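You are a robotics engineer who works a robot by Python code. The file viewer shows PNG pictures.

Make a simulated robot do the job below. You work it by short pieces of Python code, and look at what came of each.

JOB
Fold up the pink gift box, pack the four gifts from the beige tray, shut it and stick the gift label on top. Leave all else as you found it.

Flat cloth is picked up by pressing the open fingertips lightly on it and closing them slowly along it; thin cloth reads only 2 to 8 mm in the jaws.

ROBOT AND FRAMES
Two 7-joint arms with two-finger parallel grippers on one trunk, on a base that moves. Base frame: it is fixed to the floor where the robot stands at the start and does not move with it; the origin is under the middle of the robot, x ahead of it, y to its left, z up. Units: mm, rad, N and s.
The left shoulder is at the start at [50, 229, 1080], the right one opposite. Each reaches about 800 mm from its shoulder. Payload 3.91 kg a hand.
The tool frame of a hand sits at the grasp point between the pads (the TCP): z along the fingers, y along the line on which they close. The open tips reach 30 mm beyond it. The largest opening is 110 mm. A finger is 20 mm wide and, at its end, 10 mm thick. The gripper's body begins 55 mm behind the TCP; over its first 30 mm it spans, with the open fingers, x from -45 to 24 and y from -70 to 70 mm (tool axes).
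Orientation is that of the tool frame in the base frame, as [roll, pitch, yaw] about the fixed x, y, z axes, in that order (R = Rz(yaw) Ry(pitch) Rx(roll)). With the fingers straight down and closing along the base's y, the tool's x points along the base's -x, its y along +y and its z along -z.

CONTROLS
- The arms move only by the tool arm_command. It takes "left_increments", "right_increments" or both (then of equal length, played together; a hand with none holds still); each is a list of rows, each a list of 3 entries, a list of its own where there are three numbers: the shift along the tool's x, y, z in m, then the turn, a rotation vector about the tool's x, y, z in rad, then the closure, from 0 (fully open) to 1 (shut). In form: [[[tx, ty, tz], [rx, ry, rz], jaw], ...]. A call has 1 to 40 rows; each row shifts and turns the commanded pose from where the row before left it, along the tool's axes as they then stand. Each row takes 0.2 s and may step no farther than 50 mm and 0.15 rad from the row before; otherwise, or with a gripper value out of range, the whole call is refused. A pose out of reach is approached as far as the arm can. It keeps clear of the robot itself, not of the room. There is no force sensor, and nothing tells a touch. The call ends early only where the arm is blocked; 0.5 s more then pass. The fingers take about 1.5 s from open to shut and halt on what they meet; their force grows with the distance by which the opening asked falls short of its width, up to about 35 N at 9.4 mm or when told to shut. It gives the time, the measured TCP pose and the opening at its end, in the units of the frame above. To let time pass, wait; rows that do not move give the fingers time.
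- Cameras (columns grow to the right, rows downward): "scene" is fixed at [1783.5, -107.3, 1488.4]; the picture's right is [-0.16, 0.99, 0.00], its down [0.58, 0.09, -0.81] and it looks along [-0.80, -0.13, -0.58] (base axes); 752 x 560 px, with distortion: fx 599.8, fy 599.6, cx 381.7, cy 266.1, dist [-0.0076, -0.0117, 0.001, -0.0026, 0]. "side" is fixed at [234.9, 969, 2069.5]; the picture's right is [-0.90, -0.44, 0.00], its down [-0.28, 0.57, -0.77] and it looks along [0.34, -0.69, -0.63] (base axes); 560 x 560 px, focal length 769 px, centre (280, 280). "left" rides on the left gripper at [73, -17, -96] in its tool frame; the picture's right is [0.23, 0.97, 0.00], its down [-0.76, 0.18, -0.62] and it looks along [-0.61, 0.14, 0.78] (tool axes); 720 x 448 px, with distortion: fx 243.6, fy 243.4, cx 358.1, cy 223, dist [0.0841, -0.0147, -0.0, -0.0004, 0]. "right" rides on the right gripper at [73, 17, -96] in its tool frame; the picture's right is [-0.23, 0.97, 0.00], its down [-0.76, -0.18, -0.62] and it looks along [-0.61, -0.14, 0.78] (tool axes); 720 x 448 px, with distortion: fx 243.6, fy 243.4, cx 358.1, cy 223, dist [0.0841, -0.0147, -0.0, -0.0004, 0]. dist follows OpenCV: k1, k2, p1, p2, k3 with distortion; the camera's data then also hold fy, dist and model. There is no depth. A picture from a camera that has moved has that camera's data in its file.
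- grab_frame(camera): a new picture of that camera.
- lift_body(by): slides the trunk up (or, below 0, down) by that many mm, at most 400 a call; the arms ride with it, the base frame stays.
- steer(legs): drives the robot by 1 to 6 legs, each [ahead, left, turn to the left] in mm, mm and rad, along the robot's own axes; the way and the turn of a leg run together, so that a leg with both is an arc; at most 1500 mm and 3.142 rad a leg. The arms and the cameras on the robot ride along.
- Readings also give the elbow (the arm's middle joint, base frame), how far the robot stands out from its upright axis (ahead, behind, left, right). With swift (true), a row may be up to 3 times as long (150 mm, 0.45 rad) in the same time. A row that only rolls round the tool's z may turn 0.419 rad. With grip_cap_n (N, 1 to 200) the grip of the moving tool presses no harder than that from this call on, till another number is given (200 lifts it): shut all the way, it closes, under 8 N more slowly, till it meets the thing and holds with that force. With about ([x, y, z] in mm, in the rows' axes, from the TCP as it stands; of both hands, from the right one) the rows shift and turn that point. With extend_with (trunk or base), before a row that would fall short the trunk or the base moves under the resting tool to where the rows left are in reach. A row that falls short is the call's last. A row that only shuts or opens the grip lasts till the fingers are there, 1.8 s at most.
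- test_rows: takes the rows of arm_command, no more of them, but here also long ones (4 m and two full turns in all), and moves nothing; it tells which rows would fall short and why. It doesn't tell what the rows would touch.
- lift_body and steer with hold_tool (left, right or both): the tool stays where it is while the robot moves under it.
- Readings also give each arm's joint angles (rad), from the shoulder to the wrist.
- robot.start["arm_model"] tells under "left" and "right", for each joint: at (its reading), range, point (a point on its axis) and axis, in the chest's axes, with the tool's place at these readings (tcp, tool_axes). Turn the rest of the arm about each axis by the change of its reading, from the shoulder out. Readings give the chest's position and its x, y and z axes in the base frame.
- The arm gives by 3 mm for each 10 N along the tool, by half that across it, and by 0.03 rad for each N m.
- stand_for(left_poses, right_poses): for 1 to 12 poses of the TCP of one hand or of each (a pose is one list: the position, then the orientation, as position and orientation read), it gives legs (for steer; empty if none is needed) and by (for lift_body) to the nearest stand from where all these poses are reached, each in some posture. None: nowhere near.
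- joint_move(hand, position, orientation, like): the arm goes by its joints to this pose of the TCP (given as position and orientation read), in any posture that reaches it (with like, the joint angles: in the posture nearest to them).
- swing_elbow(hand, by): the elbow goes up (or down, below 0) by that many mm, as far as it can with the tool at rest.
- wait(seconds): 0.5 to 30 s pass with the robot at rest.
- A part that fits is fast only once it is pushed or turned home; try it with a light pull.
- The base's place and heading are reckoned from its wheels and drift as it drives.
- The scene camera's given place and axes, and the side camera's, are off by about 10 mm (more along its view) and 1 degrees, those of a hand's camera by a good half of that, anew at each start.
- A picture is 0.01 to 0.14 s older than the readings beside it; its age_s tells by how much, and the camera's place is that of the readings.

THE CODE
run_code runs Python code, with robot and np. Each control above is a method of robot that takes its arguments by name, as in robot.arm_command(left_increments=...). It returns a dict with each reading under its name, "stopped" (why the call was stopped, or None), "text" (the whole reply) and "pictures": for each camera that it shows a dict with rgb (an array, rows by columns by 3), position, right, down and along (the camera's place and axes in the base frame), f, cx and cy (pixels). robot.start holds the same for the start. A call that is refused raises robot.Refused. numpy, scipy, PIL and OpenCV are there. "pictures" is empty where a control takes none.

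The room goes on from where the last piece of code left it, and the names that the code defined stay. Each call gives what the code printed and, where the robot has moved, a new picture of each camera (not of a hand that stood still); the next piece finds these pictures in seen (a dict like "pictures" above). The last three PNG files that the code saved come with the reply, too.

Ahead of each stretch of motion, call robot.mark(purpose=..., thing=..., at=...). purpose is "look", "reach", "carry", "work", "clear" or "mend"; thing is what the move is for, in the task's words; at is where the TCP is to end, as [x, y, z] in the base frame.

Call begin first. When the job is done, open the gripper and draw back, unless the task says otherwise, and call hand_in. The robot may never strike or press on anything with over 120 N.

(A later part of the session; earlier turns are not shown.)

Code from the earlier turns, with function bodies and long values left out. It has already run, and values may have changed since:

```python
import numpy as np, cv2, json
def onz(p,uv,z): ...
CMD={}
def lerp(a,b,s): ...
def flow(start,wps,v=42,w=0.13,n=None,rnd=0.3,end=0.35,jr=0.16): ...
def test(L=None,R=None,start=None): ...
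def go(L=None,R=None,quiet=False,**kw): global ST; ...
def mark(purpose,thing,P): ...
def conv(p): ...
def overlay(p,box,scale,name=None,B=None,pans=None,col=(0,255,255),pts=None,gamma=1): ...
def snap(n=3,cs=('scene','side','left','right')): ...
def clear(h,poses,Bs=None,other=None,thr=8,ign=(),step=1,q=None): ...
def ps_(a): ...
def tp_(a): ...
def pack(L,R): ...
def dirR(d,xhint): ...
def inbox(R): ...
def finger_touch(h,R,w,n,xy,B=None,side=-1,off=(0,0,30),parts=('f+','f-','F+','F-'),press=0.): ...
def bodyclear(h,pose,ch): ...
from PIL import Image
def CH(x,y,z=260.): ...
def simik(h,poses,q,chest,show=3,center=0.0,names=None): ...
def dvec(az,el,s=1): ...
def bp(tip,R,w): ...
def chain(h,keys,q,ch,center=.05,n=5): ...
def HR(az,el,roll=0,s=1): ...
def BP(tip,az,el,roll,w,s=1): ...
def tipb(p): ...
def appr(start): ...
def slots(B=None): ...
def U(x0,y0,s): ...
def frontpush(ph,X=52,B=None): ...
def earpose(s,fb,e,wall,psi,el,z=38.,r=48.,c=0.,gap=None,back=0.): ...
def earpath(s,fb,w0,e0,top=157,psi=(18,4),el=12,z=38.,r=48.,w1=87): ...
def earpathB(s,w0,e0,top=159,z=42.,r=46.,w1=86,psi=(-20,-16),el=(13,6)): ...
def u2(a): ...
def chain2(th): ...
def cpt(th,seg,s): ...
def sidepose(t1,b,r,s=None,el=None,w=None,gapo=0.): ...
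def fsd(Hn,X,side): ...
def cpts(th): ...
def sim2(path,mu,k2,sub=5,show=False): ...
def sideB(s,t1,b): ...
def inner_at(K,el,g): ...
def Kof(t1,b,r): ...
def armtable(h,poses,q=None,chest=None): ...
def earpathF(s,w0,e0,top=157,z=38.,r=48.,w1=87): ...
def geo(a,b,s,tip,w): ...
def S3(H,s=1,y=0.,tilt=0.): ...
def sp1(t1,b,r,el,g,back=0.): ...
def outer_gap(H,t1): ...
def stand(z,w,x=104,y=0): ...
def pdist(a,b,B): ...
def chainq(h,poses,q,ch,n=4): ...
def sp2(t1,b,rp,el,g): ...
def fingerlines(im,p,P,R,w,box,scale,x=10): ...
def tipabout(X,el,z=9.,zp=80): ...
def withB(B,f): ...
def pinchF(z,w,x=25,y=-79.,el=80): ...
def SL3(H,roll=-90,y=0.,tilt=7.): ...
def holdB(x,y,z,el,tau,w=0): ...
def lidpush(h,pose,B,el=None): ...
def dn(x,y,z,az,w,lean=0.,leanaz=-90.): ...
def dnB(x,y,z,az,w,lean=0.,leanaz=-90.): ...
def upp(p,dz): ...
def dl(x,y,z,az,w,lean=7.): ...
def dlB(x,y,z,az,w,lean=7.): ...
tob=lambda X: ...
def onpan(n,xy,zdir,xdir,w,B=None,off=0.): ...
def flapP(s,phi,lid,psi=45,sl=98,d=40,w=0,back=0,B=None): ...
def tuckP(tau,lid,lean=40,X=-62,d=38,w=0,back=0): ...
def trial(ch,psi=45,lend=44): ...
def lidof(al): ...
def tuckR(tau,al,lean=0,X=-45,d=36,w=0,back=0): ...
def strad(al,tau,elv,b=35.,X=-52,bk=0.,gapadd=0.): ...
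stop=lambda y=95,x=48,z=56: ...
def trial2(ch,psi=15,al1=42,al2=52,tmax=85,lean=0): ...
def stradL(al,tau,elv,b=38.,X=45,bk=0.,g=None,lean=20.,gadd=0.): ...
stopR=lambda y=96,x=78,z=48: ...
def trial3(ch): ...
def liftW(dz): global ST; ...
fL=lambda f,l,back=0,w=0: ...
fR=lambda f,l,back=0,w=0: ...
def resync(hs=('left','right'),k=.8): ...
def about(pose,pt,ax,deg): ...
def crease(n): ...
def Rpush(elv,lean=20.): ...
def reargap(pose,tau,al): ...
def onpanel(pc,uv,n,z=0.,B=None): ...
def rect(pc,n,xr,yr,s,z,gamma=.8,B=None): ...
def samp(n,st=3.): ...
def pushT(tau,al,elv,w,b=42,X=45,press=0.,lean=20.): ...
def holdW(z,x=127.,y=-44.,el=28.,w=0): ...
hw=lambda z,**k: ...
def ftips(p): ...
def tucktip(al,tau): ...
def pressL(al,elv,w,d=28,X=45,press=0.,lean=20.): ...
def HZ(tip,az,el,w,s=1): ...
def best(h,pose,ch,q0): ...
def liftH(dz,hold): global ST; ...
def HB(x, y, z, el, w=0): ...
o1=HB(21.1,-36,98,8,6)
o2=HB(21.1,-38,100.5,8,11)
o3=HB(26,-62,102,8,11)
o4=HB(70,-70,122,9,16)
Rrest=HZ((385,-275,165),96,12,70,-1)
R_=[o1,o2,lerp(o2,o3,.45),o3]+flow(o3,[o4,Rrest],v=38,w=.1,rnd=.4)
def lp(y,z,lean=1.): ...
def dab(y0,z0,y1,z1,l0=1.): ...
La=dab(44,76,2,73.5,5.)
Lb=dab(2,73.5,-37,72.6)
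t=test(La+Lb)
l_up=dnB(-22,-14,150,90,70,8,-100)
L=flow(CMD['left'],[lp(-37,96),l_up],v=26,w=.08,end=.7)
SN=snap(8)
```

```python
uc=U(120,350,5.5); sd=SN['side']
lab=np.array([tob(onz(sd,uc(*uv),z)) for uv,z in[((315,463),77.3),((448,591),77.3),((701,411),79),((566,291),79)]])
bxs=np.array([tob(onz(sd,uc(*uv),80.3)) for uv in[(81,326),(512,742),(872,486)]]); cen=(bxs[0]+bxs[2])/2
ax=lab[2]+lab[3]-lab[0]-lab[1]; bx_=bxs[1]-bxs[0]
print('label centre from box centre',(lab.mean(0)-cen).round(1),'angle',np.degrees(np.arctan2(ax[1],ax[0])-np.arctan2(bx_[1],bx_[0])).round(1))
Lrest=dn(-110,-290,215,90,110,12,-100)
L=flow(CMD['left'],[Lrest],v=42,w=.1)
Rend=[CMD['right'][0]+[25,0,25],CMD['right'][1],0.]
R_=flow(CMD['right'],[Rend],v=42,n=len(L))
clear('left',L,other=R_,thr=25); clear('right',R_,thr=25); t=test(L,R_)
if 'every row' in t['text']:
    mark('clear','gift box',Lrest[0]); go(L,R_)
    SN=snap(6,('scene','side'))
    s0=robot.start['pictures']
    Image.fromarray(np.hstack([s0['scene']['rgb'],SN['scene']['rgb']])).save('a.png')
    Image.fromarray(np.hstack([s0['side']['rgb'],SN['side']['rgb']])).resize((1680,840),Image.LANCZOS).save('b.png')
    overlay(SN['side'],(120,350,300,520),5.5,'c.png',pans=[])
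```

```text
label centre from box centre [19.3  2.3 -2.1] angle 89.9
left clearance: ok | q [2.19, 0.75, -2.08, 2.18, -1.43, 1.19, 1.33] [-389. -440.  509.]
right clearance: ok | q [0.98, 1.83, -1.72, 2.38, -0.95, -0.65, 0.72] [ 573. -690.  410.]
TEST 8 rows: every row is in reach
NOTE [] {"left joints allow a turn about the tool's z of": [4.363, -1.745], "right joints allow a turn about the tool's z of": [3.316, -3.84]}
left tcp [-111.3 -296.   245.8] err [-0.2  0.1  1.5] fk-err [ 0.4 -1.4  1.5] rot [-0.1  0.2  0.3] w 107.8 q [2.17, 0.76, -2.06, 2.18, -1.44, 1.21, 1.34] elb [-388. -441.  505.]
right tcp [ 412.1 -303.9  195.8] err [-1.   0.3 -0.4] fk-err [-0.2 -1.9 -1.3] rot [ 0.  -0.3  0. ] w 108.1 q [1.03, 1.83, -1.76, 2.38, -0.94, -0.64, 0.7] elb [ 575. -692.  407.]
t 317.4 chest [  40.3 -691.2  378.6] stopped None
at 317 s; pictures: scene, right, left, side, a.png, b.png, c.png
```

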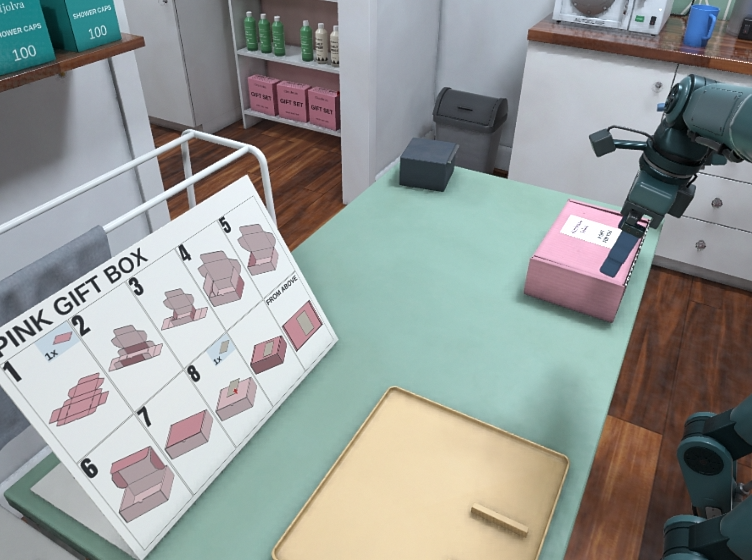

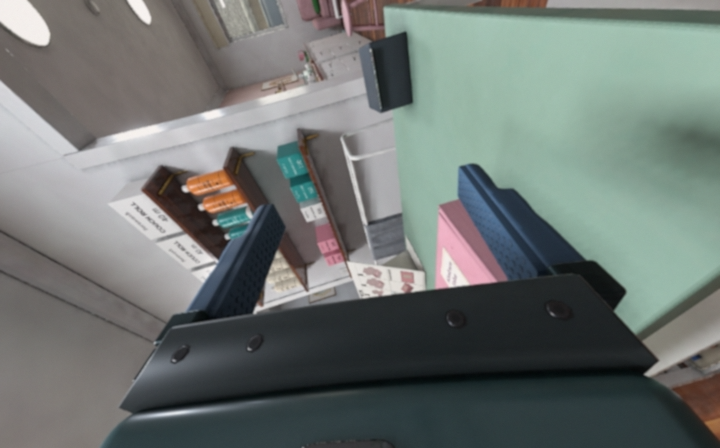

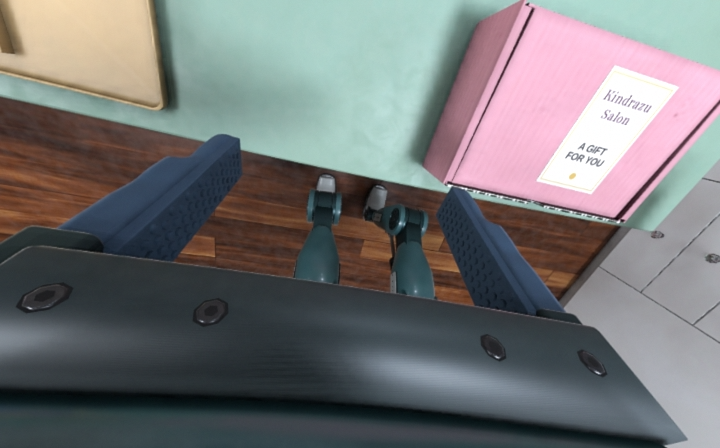

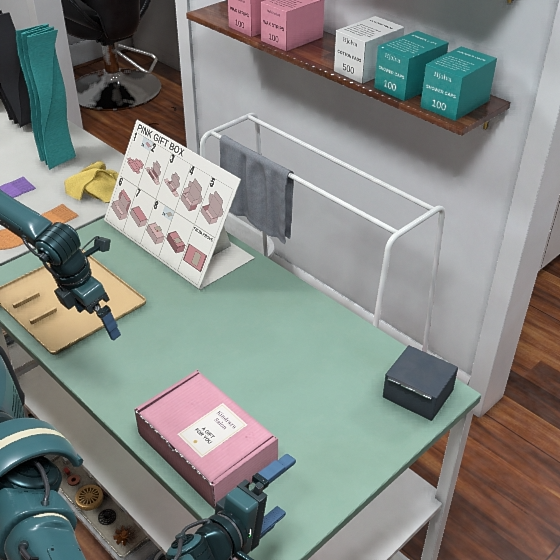

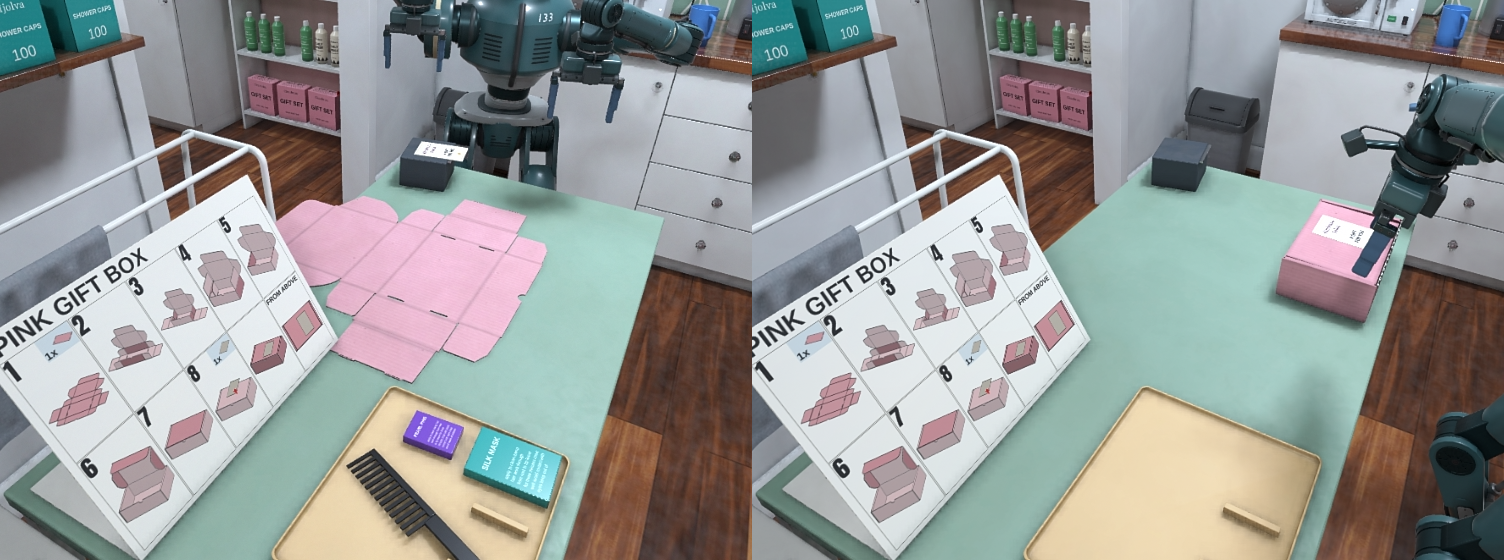

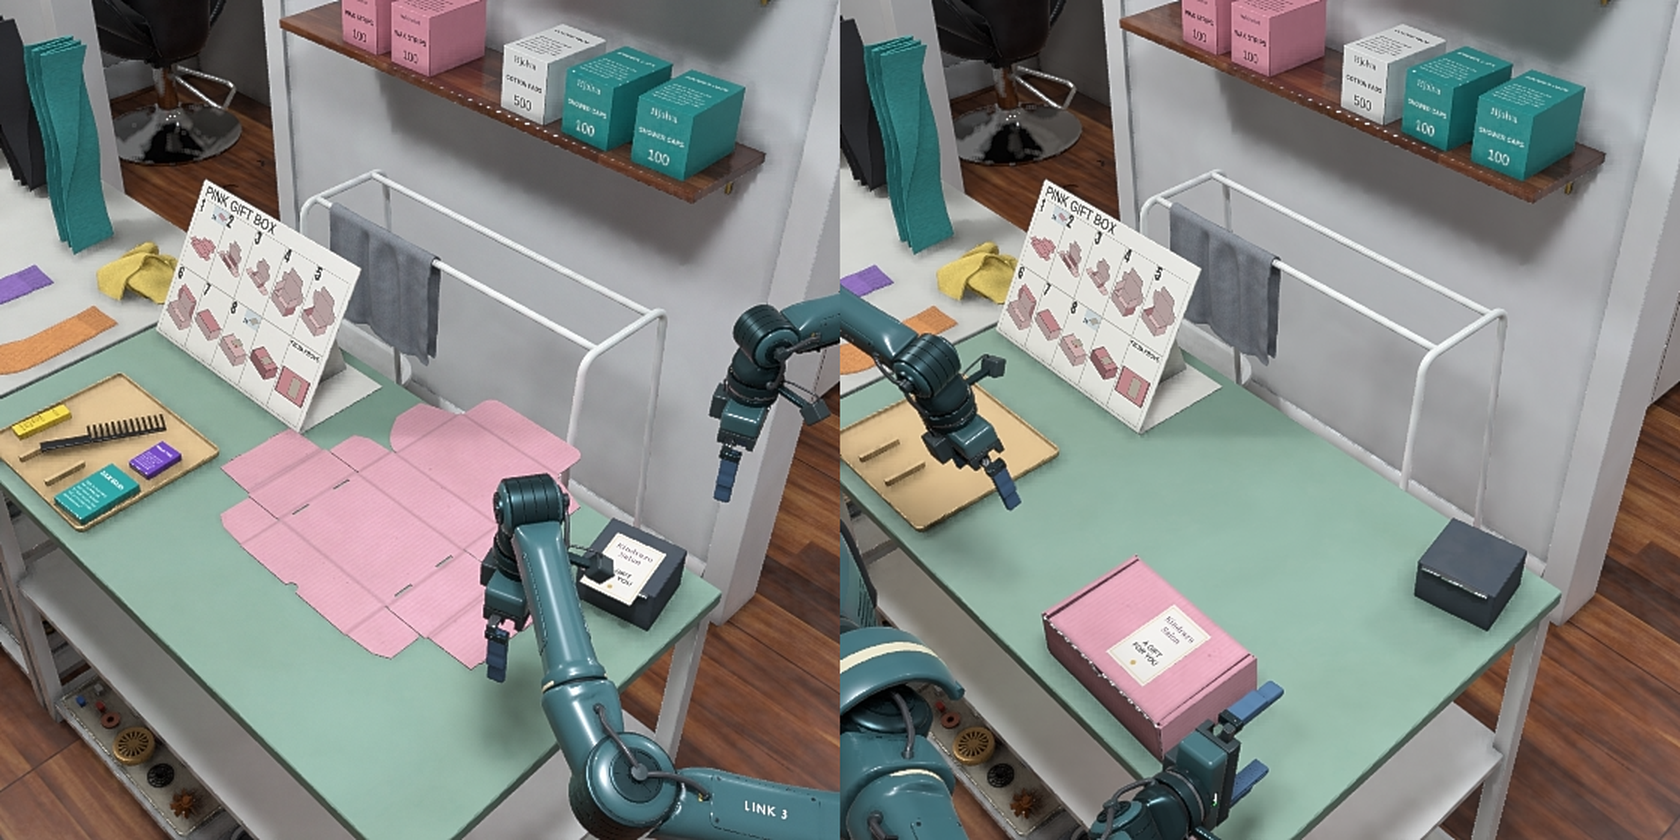

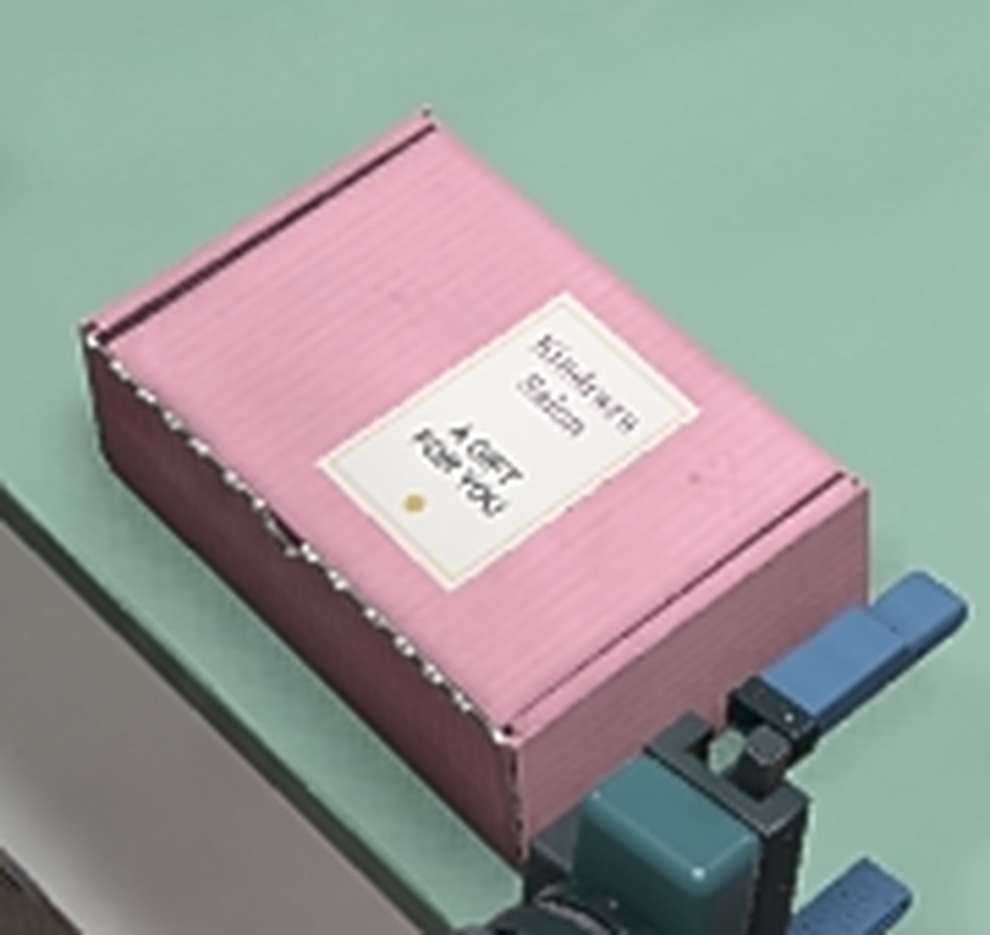

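Request:
hand_in()

```text
Handed in.
```

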